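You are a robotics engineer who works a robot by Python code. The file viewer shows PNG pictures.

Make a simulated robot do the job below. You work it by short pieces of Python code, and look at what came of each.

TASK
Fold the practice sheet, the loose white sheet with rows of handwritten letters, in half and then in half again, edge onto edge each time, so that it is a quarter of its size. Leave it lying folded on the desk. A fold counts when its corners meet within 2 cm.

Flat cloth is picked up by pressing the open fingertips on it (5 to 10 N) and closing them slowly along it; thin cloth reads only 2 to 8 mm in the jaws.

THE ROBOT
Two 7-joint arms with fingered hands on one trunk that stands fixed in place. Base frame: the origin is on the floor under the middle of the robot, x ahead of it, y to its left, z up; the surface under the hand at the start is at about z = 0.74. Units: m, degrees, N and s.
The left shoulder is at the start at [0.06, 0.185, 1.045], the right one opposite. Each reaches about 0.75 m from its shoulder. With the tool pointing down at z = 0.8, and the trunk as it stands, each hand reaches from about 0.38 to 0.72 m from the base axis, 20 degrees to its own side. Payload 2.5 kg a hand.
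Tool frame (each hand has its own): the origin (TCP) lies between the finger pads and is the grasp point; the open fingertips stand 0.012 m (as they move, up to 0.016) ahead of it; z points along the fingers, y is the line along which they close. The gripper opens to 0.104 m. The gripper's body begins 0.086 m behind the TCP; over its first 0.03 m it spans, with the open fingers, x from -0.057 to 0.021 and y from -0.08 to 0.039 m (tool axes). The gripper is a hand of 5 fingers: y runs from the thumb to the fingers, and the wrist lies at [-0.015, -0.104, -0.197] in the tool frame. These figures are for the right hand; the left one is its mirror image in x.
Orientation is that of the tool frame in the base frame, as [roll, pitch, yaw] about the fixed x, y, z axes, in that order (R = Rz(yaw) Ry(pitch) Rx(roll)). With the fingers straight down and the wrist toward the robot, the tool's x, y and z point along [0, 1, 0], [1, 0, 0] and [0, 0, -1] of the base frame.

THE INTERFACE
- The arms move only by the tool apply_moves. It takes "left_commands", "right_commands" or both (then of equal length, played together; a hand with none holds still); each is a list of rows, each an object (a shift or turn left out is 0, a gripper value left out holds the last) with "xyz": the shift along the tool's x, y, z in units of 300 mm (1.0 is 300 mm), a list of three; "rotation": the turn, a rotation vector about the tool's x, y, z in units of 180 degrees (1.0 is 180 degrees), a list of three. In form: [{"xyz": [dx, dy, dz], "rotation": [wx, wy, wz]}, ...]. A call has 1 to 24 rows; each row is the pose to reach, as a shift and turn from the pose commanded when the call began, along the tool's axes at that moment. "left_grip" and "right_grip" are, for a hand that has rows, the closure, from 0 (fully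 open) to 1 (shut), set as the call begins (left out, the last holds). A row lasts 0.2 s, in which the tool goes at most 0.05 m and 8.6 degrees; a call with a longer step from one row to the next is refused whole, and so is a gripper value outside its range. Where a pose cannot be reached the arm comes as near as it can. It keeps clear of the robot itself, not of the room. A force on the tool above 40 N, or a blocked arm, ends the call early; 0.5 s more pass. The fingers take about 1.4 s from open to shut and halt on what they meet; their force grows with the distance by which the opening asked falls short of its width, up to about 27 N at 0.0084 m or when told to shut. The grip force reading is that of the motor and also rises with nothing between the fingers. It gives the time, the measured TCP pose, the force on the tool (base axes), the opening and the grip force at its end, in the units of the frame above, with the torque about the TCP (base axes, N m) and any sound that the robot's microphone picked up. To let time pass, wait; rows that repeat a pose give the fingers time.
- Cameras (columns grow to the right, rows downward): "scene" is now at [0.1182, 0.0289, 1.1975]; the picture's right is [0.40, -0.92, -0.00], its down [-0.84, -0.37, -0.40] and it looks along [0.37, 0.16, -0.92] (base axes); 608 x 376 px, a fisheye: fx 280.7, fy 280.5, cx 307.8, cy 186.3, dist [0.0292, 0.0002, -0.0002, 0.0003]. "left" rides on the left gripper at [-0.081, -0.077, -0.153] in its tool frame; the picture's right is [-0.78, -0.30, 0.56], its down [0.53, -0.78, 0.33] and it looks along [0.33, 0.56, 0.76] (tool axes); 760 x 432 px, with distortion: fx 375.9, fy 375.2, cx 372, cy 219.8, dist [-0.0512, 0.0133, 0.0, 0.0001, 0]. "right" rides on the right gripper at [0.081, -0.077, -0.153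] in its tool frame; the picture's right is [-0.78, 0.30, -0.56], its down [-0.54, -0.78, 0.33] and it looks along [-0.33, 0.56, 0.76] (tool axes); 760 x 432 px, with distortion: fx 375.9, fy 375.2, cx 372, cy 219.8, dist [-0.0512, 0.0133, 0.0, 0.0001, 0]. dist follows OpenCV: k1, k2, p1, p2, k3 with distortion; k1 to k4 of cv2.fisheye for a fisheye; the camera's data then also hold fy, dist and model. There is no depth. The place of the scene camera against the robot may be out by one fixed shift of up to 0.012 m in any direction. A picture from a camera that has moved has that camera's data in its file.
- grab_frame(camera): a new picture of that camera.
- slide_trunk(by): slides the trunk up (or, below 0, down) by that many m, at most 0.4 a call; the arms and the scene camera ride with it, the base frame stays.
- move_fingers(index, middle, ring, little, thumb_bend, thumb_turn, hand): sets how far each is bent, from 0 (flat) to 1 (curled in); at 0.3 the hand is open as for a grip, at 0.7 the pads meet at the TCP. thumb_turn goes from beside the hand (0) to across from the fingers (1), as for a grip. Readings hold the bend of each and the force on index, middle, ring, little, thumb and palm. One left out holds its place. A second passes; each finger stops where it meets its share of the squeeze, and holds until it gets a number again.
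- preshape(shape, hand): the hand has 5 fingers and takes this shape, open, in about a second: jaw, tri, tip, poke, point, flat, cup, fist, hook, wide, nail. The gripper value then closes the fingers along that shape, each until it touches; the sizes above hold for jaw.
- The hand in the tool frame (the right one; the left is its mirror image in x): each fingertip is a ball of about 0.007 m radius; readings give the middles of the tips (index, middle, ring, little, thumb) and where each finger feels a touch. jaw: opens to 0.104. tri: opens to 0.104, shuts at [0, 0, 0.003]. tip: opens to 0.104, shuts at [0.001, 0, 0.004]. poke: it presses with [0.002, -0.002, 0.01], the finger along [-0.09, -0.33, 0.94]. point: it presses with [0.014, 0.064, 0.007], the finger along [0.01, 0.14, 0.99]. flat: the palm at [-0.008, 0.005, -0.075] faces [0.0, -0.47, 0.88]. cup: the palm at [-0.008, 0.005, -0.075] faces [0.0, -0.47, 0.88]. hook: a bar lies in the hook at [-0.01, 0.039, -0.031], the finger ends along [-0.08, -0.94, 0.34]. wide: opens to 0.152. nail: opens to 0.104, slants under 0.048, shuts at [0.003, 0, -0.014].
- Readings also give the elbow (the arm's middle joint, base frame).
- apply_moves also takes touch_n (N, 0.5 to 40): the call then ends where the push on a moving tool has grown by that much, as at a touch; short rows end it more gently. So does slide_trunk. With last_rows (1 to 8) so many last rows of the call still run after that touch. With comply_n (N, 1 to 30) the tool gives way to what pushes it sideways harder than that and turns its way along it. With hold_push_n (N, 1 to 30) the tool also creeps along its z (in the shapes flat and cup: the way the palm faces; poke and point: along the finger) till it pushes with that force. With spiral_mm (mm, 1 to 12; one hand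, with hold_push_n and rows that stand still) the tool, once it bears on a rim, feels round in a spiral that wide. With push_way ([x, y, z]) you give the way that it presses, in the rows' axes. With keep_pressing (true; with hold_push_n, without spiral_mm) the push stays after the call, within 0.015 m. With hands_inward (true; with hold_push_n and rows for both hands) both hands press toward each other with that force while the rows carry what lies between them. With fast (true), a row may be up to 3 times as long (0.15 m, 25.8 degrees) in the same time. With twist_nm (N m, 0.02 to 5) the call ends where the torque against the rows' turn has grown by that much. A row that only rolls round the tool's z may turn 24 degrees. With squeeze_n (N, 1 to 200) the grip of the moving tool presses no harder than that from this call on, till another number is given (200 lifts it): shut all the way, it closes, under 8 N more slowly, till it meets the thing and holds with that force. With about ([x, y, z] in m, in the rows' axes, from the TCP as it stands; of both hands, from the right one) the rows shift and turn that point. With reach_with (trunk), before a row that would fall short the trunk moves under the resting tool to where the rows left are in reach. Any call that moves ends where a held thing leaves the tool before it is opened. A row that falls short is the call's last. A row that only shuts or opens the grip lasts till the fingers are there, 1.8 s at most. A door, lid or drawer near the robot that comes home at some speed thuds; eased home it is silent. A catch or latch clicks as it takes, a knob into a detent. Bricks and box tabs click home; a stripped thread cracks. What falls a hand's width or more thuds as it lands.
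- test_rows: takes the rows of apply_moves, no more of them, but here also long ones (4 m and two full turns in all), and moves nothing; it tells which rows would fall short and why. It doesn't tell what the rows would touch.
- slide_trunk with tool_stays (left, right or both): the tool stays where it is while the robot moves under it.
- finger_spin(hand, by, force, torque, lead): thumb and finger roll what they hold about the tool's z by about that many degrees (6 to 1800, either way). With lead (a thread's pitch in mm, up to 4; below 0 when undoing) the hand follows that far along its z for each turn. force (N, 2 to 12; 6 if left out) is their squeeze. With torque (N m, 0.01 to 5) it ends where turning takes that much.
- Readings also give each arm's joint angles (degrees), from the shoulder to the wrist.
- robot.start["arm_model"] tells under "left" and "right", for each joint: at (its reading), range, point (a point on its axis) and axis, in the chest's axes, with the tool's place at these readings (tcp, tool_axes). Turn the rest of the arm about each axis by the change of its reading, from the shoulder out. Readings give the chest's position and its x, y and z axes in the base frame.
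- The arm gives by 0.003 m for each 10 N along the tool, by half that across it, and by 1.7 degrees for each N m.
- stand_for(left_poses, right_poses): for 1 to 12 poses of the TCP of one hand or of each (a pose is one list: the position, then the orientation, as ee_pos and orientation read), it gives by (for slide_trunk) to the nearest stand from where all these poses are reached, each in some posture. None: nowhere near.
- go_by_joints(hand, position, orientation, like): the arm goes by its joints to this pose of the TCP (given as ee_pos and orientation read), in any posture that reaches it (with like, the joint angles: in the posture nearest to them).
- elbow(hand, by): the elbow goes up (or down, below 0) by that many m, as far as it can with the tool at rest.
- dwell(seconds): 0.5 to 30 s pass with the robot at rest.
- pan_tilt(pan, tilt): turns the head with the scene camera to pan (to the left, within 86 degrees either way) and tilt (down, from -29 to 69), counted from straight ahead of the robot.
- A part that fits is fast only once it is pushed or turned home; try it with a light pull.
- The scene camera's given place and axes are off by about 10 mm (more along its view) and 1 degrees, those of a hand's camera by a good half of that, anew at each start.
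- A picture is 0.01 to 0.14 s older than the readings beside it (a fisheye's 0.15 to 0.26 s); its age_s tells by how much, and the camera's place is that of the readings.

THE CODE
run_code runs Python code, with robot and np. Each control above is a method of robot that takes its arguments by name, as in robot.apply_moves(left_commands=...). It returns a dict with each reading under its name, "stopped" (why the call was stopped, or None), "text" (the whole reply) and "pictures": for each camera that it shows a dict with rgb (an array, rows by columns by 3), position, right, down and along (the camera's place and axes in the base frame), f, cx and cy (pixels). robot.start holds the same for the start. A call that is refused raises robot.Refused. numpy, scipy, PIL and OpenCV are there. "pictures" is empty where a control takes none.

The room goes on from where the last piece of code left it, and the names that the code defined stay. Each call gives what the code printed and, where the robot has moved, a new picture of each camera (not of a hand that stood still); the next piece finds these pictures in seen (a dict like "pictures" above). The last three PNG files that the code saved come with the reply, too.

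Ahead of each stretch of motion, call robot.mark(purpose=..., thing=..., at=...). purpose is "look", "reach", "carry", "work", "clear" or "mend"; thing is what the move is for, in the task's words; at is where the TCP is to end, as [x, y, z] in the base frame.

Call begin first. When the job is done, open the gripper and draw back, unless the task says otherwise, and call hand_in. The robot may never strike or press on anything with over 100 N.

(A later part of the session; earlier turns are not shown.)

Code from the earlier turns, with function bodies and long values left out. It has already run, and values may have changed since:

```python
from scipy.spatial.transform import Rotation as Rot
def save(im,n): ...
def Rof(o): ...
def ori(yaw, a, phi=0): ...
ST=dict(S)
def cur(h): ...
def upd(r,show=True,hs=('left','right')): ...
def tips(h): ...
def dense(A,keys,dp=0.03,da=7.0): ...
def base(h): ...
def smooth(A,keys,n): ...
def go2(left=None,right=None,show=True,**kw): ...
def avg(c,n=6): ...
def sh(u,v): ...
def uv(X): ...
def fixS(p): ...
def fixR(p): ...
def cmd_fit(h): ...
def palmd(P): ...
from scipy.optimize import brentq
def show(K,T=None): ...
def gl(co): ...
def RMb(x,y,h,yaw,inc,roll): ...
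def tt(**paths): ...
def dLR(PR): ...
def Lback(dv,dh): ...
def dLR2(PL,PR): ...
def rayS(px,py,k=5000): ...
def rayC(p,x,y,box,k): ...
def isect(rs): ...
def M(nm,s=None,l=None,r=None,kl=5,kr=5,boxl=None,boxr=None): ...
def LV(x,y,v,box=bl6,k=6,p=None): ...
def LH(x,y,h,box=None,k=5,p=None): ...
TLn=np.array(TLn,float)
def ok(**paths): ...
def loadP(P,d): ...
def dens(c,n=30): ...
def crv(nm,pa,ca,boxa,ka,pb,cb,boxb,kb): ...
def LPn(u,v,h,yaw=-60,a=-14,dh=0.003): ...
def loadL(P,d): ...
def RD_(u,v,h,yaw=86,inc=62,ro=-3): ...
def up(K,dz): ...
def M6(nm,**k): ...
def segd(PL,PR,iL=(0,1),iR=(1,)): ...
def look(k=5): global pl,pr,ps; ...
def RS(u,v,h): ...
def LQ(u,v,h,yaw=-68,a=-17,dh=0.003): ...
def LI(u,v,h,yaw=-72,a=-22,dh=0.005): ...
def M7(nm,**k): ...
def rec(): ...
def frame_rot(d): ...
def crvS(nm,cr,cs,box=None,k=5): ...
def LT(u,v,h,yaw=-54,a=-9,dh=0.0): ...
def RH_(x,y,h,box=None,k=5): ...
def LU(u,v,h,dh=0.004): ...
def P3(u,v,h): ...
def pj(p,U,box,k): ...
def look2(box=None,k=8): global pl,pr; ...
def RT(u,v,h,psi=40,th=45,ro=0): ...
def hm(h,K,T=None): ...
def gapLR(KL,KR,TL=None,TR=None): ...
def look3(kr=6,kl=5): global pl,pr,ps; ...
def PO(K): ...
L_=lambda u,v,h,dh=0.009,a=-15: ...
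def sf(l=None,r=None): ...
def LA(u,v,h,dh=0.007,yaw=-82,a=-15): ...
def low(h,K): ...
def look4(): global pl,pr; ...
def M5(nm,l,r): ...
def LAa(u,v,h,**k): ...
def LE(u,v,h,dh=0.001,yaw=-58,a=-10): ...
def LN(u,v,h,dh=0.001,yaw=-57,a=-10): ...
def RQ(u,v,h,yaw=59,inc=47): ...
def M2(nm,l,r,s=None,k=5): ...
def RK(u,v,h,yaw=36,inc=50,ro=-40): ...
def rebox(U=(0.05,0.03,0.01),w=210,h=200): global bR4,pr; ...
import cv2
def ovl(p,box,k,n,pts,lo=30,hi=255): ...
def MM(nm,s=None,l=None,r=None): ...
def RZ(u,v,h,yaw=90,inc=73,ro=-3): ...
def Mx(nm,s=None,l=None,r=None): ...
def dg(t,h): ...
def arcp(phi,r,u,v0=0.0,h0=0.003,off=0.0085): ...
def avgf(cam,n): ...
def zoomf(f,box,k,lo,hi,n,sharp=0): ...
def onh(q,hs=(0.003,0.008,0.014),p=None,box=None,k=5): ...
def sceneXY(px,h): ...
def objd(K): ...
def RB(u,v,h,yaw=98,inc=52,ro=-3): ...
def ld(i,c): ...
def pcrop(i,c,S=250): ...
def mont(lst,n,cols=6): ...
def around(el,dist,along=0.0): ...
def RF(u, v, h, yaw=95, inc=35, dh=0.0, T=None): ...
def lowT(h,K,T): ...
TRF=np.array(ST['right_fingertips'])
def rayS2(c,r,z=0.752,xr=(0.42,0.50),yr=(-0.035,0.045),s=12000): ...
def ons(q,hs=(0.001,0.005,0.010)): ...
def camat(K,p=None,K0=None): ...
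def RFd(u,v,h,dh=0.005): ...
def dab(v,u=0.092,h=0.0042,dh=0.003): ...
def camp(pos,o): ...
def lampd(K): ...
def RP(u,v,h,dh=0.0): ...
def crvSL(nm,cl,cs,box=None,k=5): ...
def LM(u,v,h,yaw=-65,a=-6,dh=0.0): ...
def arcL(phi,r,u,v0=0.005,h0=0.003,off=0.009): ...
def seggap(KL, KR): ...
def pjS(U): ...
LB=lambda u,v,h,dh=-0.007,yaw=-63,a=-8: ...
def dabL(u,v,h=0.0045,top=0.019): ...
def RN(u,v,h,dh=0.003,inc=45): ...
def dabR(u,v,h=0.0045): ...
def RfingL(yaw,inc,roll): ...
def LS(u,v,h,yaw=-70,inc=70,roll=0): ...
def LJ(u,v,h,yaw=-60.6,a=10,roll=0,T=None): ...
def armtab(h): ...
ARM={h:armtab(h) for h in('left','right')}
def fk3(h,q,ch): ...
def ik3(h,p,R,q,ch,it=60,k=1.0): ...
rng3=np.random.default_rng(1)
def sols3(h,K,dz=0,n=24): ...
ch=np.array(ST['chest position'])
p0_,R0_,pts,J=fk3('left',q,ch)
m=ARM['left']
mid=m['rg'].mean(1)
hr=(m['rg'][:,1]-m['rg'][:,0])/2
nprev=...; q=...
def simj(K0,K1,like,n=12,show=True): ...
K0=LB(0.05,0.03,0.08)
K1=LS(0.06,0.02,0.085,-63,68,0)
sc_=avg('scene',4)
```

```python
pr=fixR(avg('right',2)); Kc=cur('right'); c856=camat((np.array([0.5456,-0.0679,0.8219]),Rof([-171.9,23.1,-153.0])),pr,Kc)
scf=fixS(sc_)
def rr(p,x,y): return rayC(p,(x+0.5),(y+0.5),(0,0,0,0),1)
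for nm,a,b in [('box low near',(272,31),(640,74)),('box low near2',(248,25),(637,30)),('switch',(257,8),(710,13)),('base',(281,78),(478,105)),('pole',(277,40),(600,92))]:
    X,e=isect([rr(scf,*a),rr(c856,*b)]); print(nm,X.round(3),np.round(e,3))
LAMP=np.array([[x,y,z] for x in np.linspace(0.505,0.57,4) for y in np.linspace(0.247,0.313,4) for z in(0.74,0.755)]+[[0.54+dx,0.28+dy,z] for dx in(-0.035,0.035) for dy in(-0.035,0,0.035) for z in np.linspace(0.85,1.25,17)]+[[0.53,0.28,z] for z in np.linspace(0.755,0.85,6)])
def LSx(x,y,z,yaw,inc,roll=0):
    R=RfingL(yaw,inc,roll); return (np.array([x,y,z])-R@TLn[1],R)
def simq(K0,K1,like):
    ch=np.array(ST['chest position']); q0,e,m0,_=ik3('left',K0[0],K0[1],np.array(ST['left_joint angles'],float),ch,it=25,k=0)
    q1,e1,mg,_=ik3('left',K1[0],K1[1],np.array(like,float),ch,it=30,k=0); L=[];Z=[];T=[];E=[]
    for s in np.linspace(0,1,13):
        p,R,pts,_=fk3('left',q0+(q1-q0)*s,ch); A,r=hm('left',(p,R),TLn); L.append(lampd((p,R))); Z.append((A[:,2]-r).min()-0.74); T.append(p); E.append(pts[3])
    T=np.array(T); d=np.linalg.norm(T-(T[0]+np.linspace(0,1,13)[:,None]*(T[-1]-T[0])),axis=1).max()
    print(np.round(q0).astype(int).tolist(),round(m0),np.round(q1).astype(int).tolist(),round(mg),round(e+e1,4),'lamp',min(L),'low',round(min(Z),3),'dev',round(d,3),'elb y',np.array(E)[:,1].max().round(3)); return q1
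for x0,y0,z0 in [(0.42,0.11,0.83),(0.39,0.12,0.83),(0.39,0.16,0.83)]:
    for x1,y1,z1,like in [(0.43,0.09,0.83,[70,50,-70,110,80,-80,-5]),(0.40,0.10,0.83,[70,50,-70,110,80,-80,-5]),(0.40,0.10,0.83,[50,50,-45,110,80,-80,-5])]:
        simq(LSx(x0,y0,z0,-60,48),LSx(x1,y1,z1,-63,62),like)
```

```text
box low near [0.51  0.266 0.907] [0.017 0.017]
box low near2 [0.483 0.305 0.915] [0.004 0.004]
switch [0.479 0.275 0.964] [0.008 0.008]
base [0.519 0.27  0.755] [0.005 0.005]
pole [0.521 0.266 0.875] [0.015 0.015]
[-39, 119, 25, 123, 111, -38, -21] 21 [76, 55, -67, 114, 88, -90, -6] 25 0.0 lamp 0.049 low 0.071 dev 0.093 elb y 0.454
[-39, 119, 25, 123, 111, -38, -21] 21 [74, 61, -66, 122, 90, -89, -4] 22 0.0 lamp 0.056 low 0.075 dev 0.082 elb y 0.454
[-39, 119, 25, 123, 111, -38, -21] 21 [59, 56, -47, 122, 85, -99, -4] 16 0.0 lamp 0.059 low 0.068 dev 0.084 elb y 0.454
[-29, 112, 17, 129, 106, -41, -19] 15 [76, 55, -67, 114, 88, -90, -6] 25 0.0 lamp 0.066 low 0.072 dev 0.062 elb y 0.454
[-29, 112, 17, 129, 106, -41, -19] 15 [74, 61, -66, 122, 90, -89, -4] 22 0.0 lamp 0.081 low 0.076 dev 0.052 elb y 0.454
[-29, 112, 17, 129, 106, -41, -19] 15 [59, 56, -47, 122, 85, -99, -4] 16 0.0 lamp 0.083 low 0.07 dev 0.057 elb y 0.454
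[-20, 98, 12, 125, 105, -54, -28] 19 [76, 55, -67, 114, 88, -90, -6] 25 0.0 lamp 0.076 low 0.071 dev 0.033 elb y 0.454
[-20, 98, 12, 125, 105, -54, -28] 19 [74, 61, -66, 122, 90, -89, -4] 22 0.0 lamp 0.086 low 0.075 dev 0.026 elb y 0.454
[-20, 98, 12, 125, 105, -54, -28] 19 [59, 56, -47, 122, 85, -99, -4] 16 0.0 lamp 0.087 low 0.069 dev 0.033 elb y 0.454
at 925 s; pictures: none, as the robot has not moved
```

```python
LAMP=np.array([[x,y,z] for x in np.linspace(0.505,0.57,4) for y in np.linspace(0.247,0.313,4) for z in(0.74,0.755)]+[[x,y,z] for x in(0.475,0.53) for y in(0.255,0.285,0.315) for z in np.linspace(0.895,1.25,15)]+[[0.515,0.27,z] for z in np.linspace(0.755,0.89,8)])
print('now',lampd(cur('left')))
for P0_,a0 in [((0.35,0.22,0.82),-5),((0.36,0.20,0.82),-5),((0.35,0.24,0.82),-5)]:
    for P1_,like in [((0.37,0.17,0.82),[55,60,-60,120,80,-55,-15]),((0.38,0.15,0.82),[55,60,-60,120,80,-55,-15])]:
        K0=(np.array(P0_),ori(-62,a0));K1=(np.array(P1_),ori(-60.6,3)); print(P0_,P1_,tt(left=dense(cur('left'),[K0]))[:30]); simq(K0,K1,like)
```

```text
now 0.053
(0.35, 0.22, 0.82) (0.37, 0.17, 0.82) every row is in reach
[-37, 106, 23, 122, 111, -42, -33] 22 [51, 76, -57, 123, 93, -53, -20] 21 0.0 lamp 0.051 low 0.08 dev 0.049 elb y 0.454
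(0.35, 0.22, 0.82) (0.38, 0.15, 0.82) every row is in reach
[-37, 106, 23, 122, 111, -42, -33] 22 [53, 71, -58, 122, 89, -55, -16] 22 0.0 lamp 0.047 low 0.08 dev 0.056 elb y 0.454
(0.36, 0.2, 0.82) (0.37, 0.17, 0.82) every row is in reach
[-42, 113, 26, 122, 112, -37, -29] 22 [51, 76, -57, 123, 93, -53, -20] 21 0.0 lamp 0.039 low 0.08 dev 0.069 elb y 0.454
(0.36, 0.2, 0.82) (0.38, 0.15, 0.82) every row is in reach
[-42, 113, 26, 122, 112, -37, -29] 22 [53, 71, -58, 122, 89, -55, -16] 22 0.0 lamp 0.038 low 0.08 dev 0.076 elb y 0.454
(0.35, 0.24, 0.82) (0.37, 0.17, 0.82) every row is in reach
[-35, 101, 23, 120, 111, -47, -37] 24 [51, 76, -57, 123, 93, -53, -20] 21 0.0 lamp 0.051 low 0.08 dev 0.038 elb y 0.454
(0.35, 0.24, 0.82) (0.38, 0.15, 0.82) every row is in reach
[-35, 101, 23, 120, 111, -47, -37] 24 [53, 71, -58, 122, 89, -55, -16] 22 0.0 lamp 0.047 low 0.08 dev 0.045 elb y 0.454
at 925 s; pictures: scene
```

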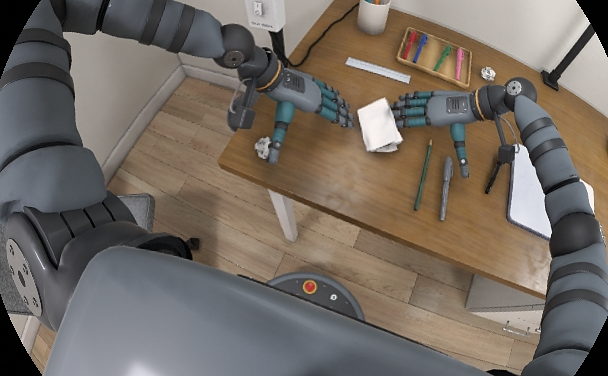

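```python
K0=(np.array([0.335,0.232,0.82]),ori(-62,-5));K1=(np.array([0.355,0.175,0.82]),ori(-60.6,3))
q1=simq(K0,K1,[50,75,-55,125,90,-55,-18])
lp=smooth(base('left'),[(np.array([0.375,0.20,0.80]),cur('left')[1]),K0],7)
print(min(lampd(K) for K in lp),np.min([palmd(K) for K in lp],0))
ok(left=lp)
robot.mark(purpose='reach',thing='flap of the practice sheet (arm posture that reaches it with upright fingertips)',at=list(K1[0]))
go2(left=lp)
q1=simq(cur('left'),K1,q1)
print(PO(K1))
```

```text
[-29, 98, 18, 124, 107, -48, -33] 20 [48, 80, -55, 126, 94, -51, -21] 18 0.0 lamp 0.067 low 0.08 dev 0.024 elb y 0.454
0.055 [0.084 0.072]
stopped: None t 927.0 chest [0.0042, 0.001, 1.0546]
left [0.335, 0.2322, 0.8184] [-175.8, 0.5, 27.9] F [-1.2, 0.7, 0.2] w 0.1681 g 0.0 ff [0.1, 0.0, 0.1, 0.0, 0.1, 0.1] q [-26.9, 96.6, 16.4, 124.5, 106.6, -49.1, -33.2]
[-28, 98, 17, 124, 108, -48, -34] 20 [48, 79, -55, 126, 94, -51, -21] 18 0.0 lamp 0.067 low 0.079 dev 0.023 elb y 0.455
[0.355, 0.175, 0.82, 177.0, 0.0, 29.4]
at 927 s; pictures: scene, left
```

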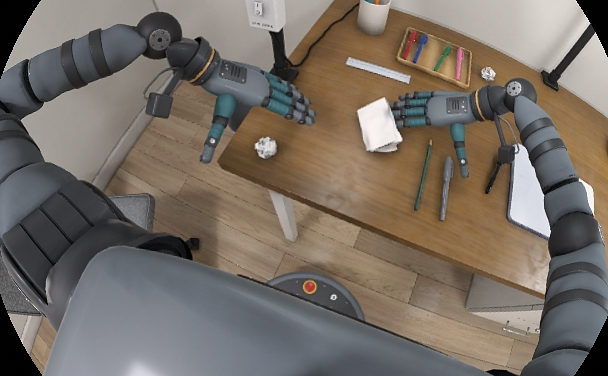

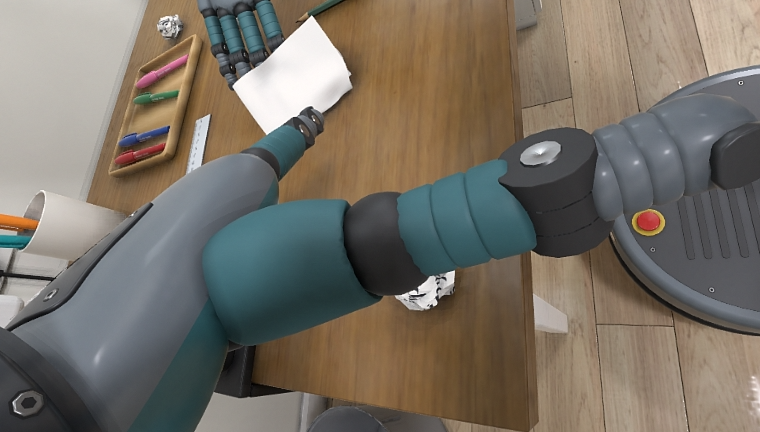

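```python
r=upd(robot.go_by_joints(hand='left',position=[0.355,0.175,0.82],orientation=[177.0,0.0,29.4],like=[float(x) for x in np.round(q1,1)]))
print(r['text'][:300])
cmd_fit('left')
for i in range(3):
    r=upd(robot.move_fingers(index=0.3,middle=0.3,ring=0.3,little=0.3,hand='left'),show=False)
    print(ST['left_bend'],r['stopped'])
    if min(ST['left_bend'][:4])>0.28: break
print(ST['left_fingertips'],ST['left_elbow'],ST['right_wrist_force'],uv(tips('right')[:2]).round(4).tolist())
```

```text
stopped: None t 930.2 chest [0.0041, 0.0009, 1.0552]
left [0.3547, 0.1751, 0.8205] [177.0, 0.0, 29.4] F [-0.7, -0.3, 0.6] w 0.1681 g 0.1 ff [0.1, 0.0, 0.1, 0.0, 0.0, 0.0] q [44.5, 79.7, -51.2, 127.2, 93.1, -51.1, -20.3]
right [0.5344, -0.0807, 0.7292] [-177.6, 13.8, -165.2] F [-0.3, -0.6, 2.8] w 0.1672 g 0.1 ff [0.1, 0.0, 0.0, 0.0, 0.0, 0.1] q [62.8, 24.7, -63.3, 56.9, -85.2, 70.1, 91.2]
clock: 930.2
left_ee_pos: [0.3547, 0.1751, 0.8205]
left_orientation: [177.0, 0.0, 29.4]
left_wrist_force: [-0.7, -0.3, 0.6]
left_wrist_torque: [-0.04, -0.02, -0.01]
left_width: 0.1681
left_grip_force: 0.1
left_shape: fingers
left_bend: [0.0, 0.0, 0.0, 0.0, 0.01, 0.05]
left_finger forces: [0.1, 0.0, 
[0.16, 0.13, 0.27, 0.24, 0.01, 0.05] None
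[0.32, 0.24, 0.3, 0.3, 0.01, 0.05] None
[0.33, 0.3, 0.3, 0.3, 0.01, 0.05] None
[[-0.006, 0.0542, 0.0038], [0.0111, 0.0587, 0.0038], [0.027, 0.0593, 0.0006], [0.0474, 0.0556, -0.0192], [-0.1062, -0.0473, -0.0838]] [0.1113, 0.4502, 1.0183] [-0.2, -0.3, 3.1] [[0.0555, -0.0683, 0.0071], [0.0804, -0.0653, 0.0073]]
at 934 s; pictures: scene, left
```

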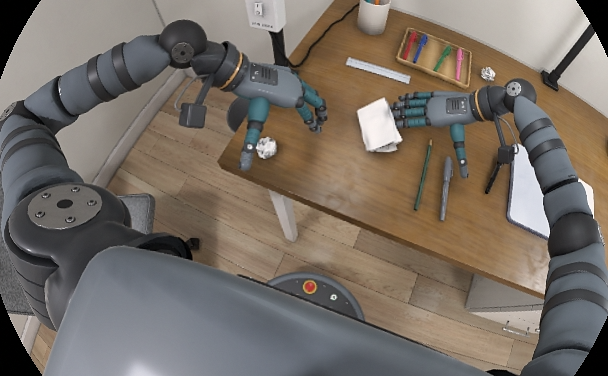

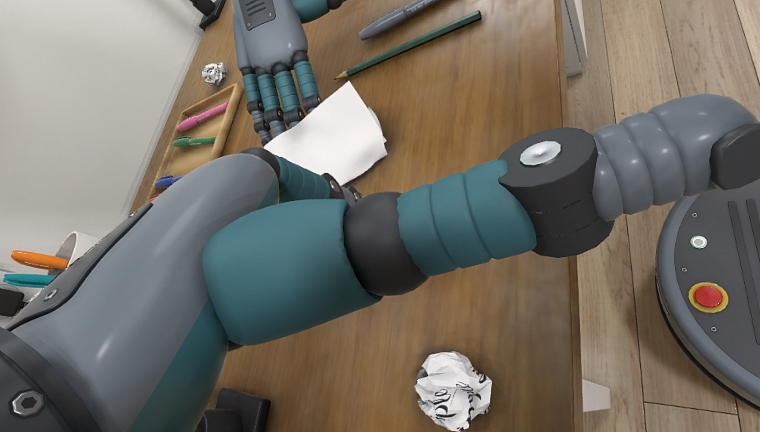

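```python
TJ=np.array(ST['left_fingertips']); TLn_flat=TLn.copy()
def LJ(u,v,h,yaw=-55,a=8,T=None):
    # left middle tip at (u,v,h), index and ring level
    T=TJ if T is None else T
    f=np.array([np.cos(np.radians(yaw)),np.sin(np.radians(yaw)),0])
    Rr=lambda ro:Rot.from_rotvec(np.radians(ro)*f).as_matrix()@ori(yaw,a)
    R=Rr(brentq(lambda ro:(Rr(ro)@(T[0]-T[2]))[2],-30,30)); return (np.r_[sh(u,v),0.74+h]-R@T[1],R)
def hmJ(K):
    S=[]; mcp=[np.array([-0.011,0.020,-0.060]),np.array([0.011,0.024,-0.058]),np.array([0.032,0.02,-0.06]),np.array([0.05,0.012,-0.066])]
    for i in range(4):
        pip=TJ[i]+np.array([0,0.002,-0.045 if i<3 else -0.03]); S+=list(np.linspace(TJ[i],pip,8))+list(np.linspace(pip,mcp[i],5))
    return np.array([K[0]+K[1]@p for p in S])
def gapJ(KL,KR):
    B,rb=hm('right',KR,TRF); return round(float((np.linalg.norm(hmJ(KL)[:,None]-B[None],axis=2)-0.009-rb[None]).min()),4)
keys=[LJ(0.066,0.02,0.062),LJ(0.072,-0.012,0.044),LJ(0.072,-0.026,0.026),LJ(0.072,-0.032,0.013)]
lp=smooth(base('left'),keys,15)+[LJ(0.072,-0.033,0.0095),LJ(0.072,-0.033,0.0075),LJ(0.072,-0.033,0.006),LJ(0.072,-0.033,0.006)]
show(lp[-1],TJ); print(min(gapJ(K,cur('right')) for K in lp),min(lampd(K) for K in lp),np.min([palmd(K) for K in lp],0))
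ok(left=lp)
robot.mark(purpose='work',thing='practice sheet: roll the second fold so that it stays shut',at=list(lp[-1][0]))
go2(left=lp)
print(uv(tips('left')).round(4).tolist(),ST['left_bend'])
bl=(230,40,460,250)
look3(kr=5)
```

```text
[[0.0546, -0.0302, 0.0074], [0.072, -0.033, 0.006], [0.0881, -0.0316, 0.0074], [0.1099, -0.023, 0.024], [-0.047, 0.0731, 0.0912]]
0.0163 0.038 [0.105 0.105]
stopped: None t 937.9 chest [0.0043, 0.0007, 1.055]
left [0.4465, 0.0881, 0.7446] [171.2, 7.2, 35.2] F [-1.4, 1.1, 2.8] w 0.1532 g 0.0 ff [0.0, 0.0, 0.0, 0.1, 0.1, 0.0] q [45.9, 50.2, -59.4, 101.1, 81.1, -46.2, -15.8]
[[0.0537, -0.0317, 0.0099], [0.0711, -0.0344, 0.0084], [0.0872, -0.0329, 0.0096], [0.109, -0.024, 0.0259], [-0.0478, 0.0723, 0.0929]] [0.32, 0.3, 0.3, 0.3, 0.01, 0.05]
R [[0.0803, -0.0655, 0.0071]] L [[0.0537, -0.0317, 0.0099], [0.0711, -0.0344, 0.0084]]
at 938 s; pictures: scene, left, r.png, s.png, l.png
```

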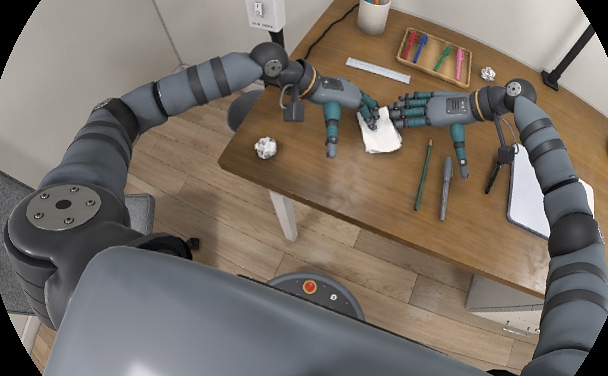

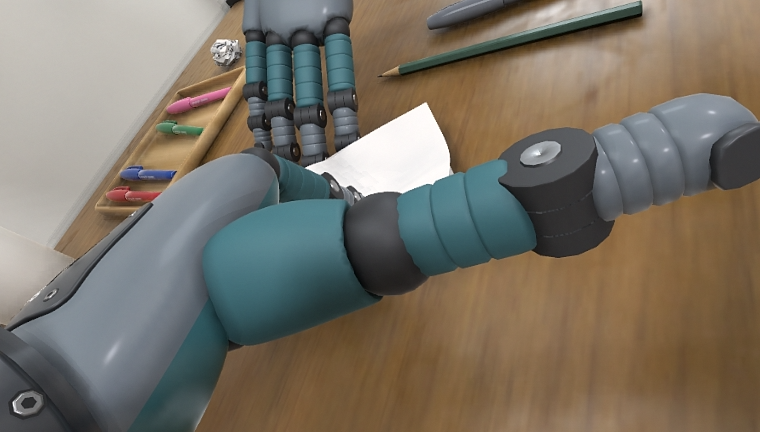

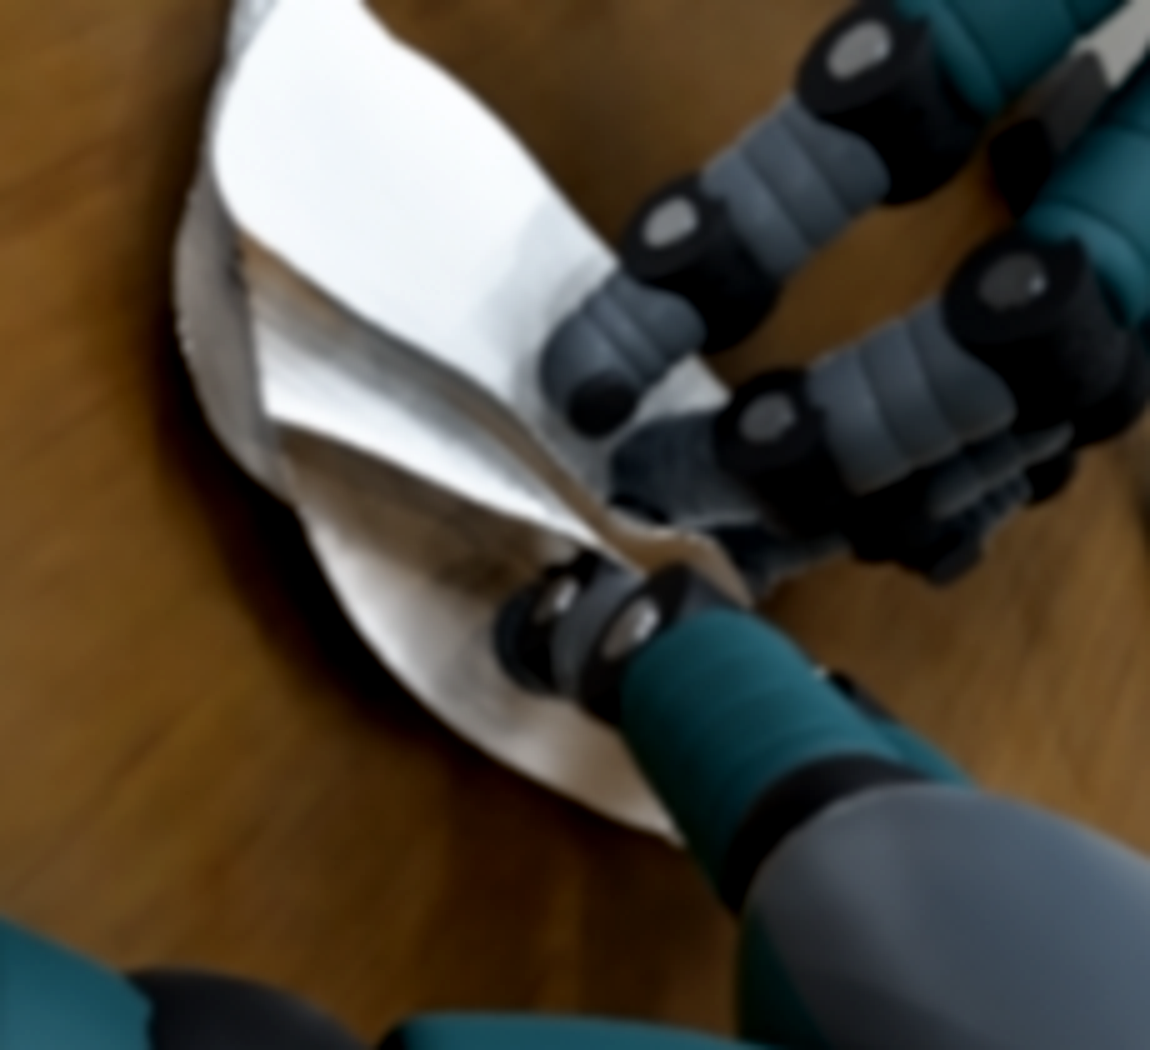

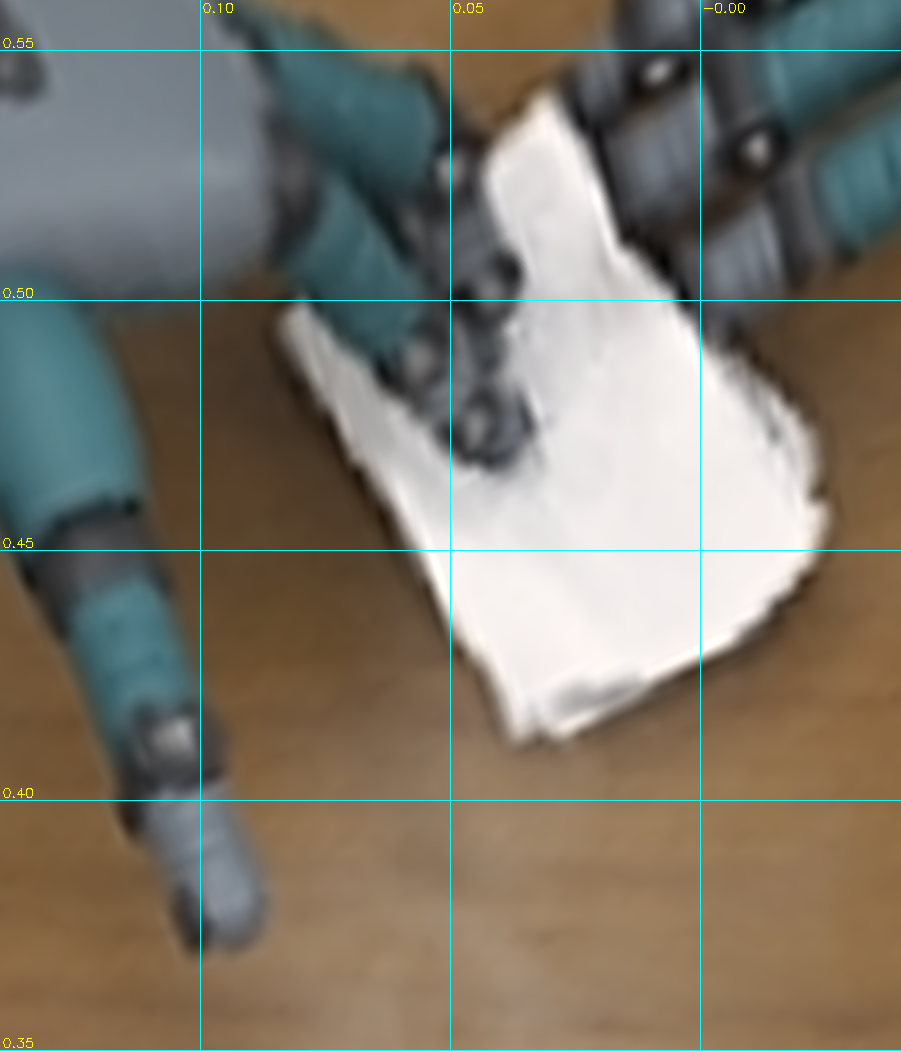

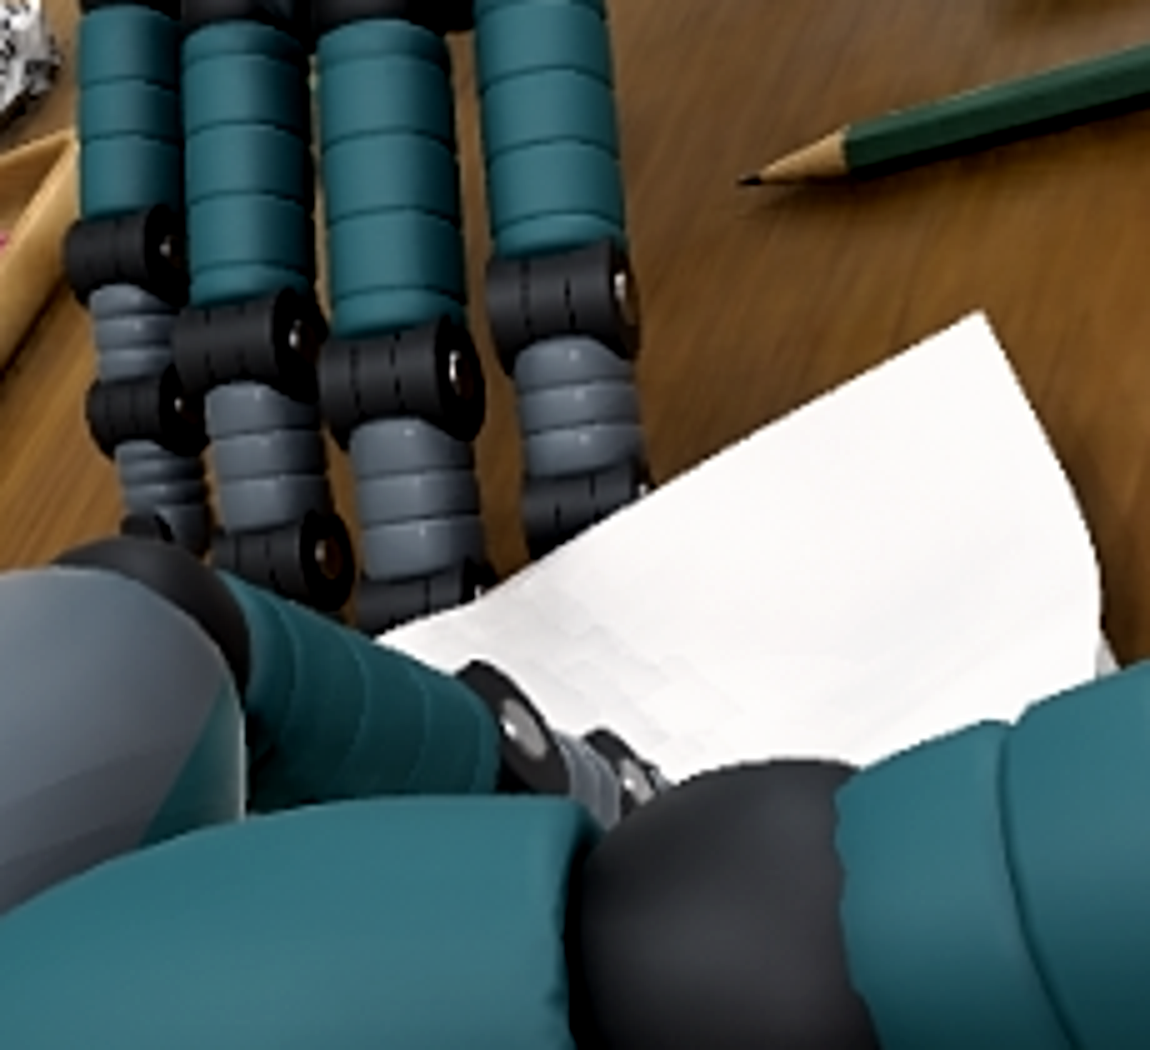

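```python
lp=[LJ(0.072,v,0.006) for v in np.linspace(-0.033,-0.017,9)[1:]]
PRb=RP(0.082,-0.066,0.003)
ok(left=lp,right=[PRb]*8)
go2(left=lp,right=[PRb]*8)
print(uv(tips('left')).round(4).tolist(),ST['left_bend'])
look3(kr=5)
```

```text
stopped: None t 939.9 chest [0.0045, 0.0004, 1.055]
left [0.4394, 0.1027, 0.7434] [171.3, 7.2, 34.9] F [-0.3, -1.3, 2.1] w 0.1548 g 0.1 ff [0.0, 0.0, 0.0, 0.0, 0.0, 0.0] q [44.4, 53.2, -58.7, 102.7, 83.1, -45.6, -17.8]
right [0.5343, -0.0807, 0.729] [-177.6, 13.7, -165.2] F [-0.1, 0.3, 2.7] w 0.1676 g 0.1 ff [0.0, 0.0, 0.0, 0.0, 0.0, 0.0] q [62.8, 24.8, -63.4, 57.2, -85.2, 70.0, 91.4]
[[0.0547, -0.0194, 0.0096], [0.0708, -0.0208, 0.0081], [0.0881, -0.0176, 0.008], [0.1098, -0.0081, 0.0246], [-0.0466, 0.0889, 0.0918]] [0.31, 0.29, 0.29, 0.3, 0.01, 0.05]
R [[0.0803, -0.0653, 0.0071]] L [[0.0547, -0.0194, 0.0096], [0.0708, -0.0208, 0.0081]]
at 940 s; pictures: scene, left, r.png, s.png, l.png
```

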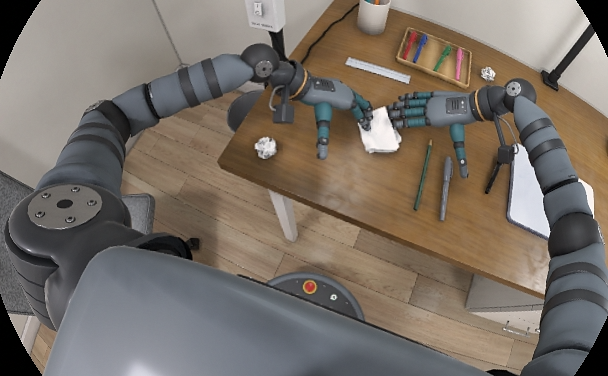

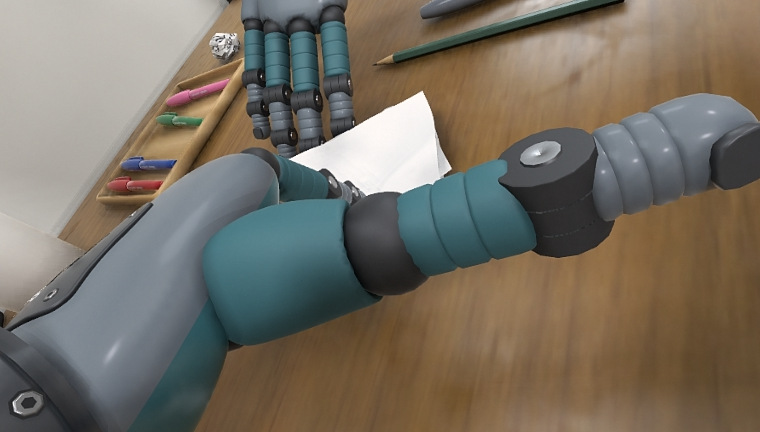

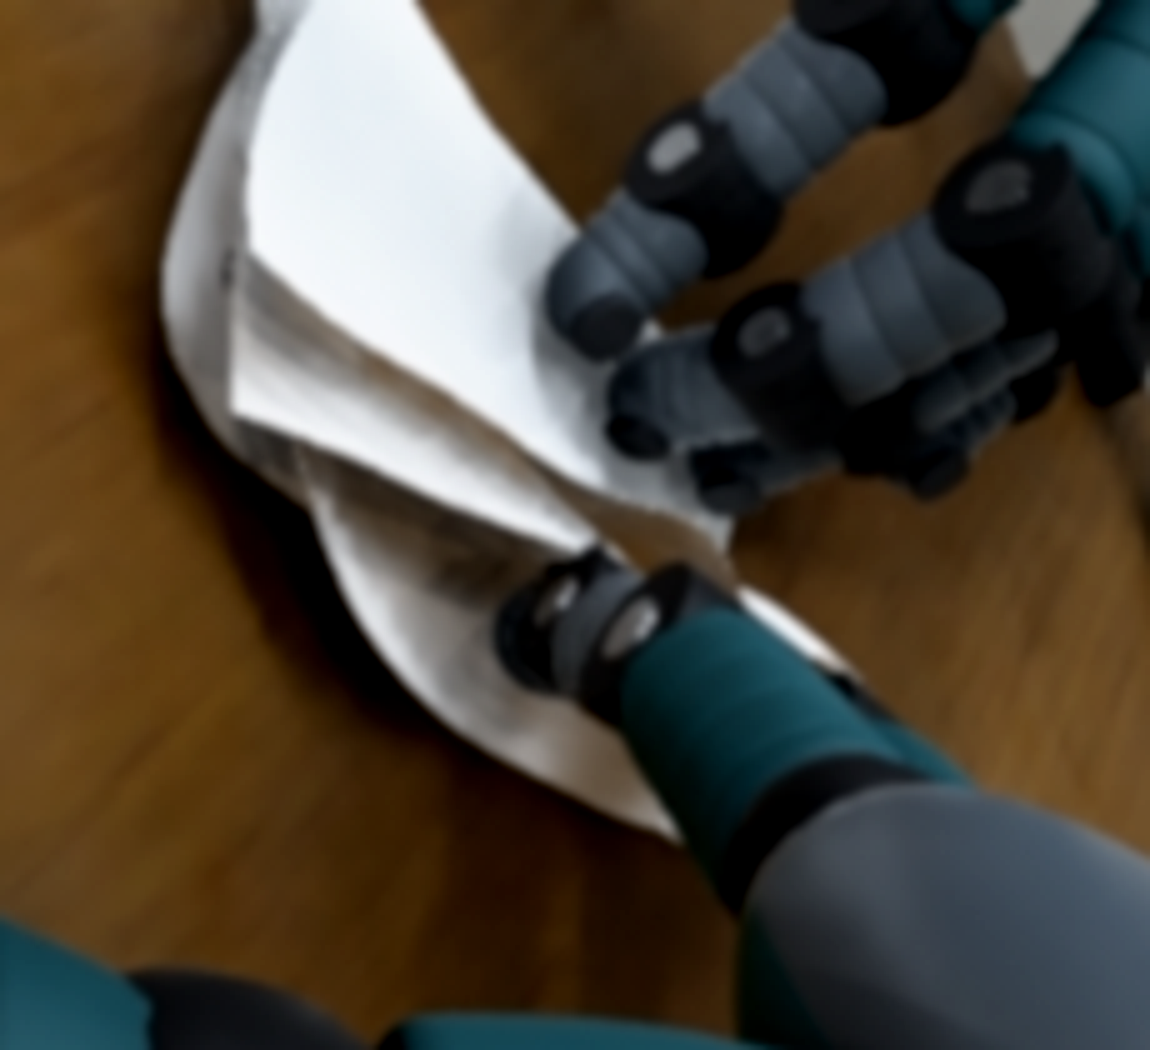

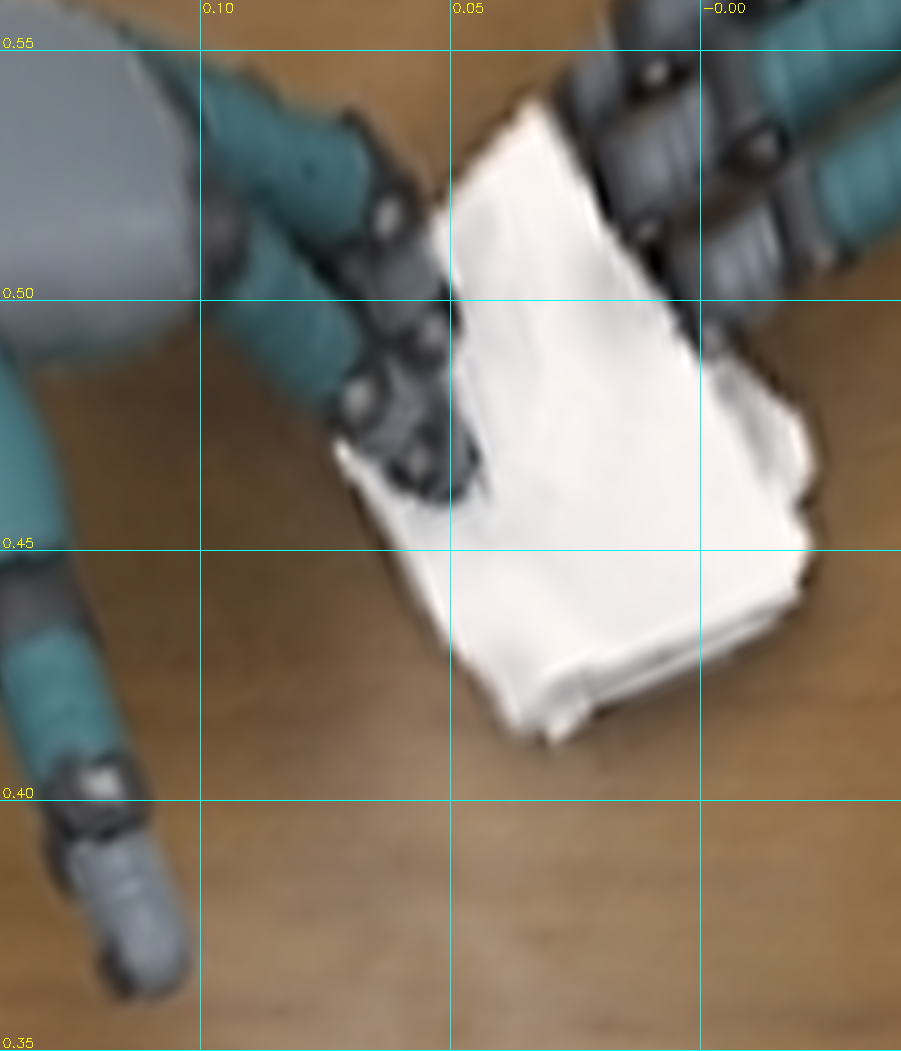

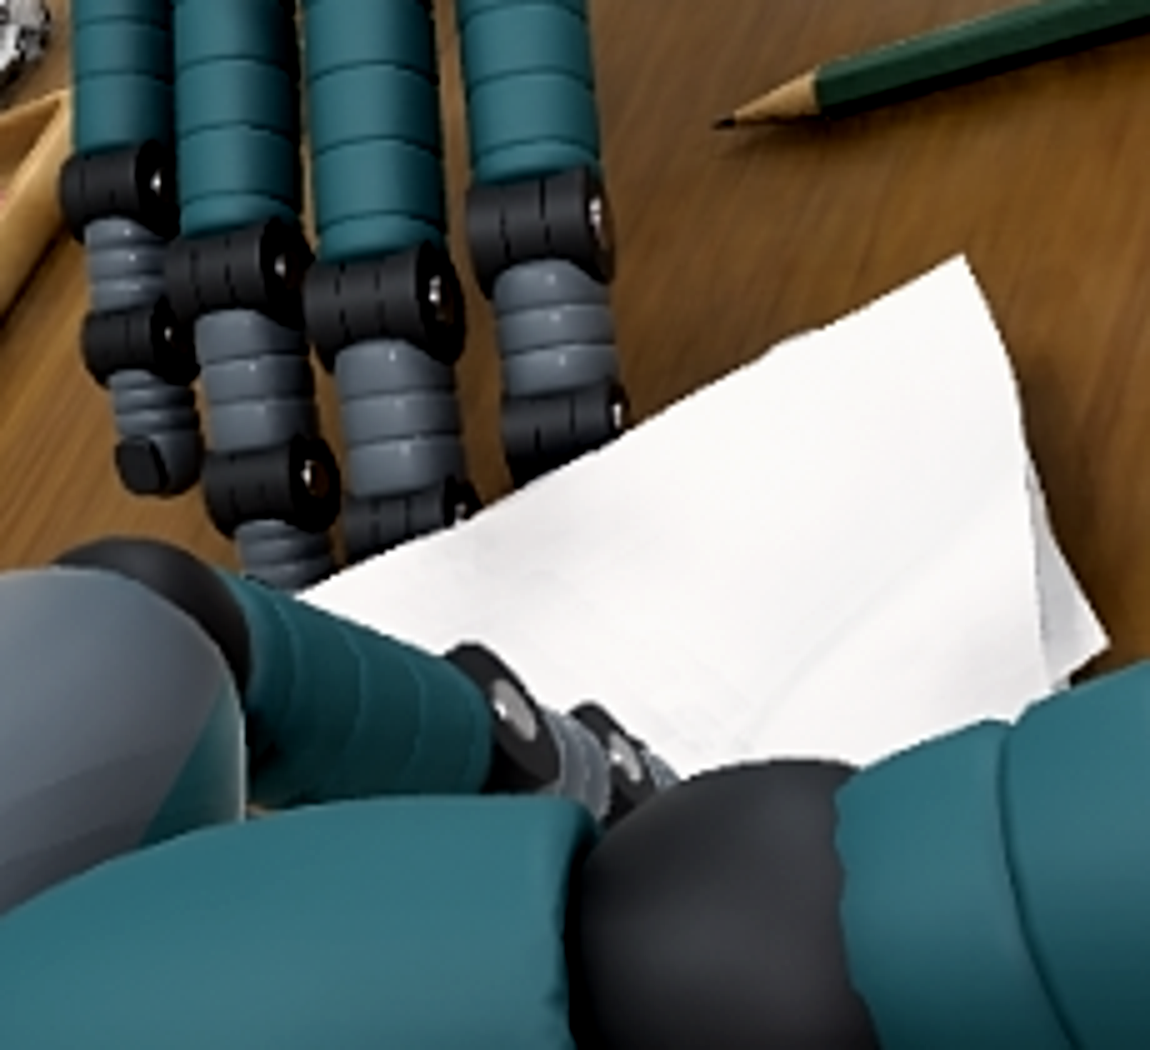

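```python
import time
look3()
```

```text
R [[0.0803, -0.0653, 0.0071]] L [[0.0547, -0.0194, 0.0096], [0.0708, -0.0208, 0.0081]]
at 940 s; pictures: r.png, s.png, l.png
```

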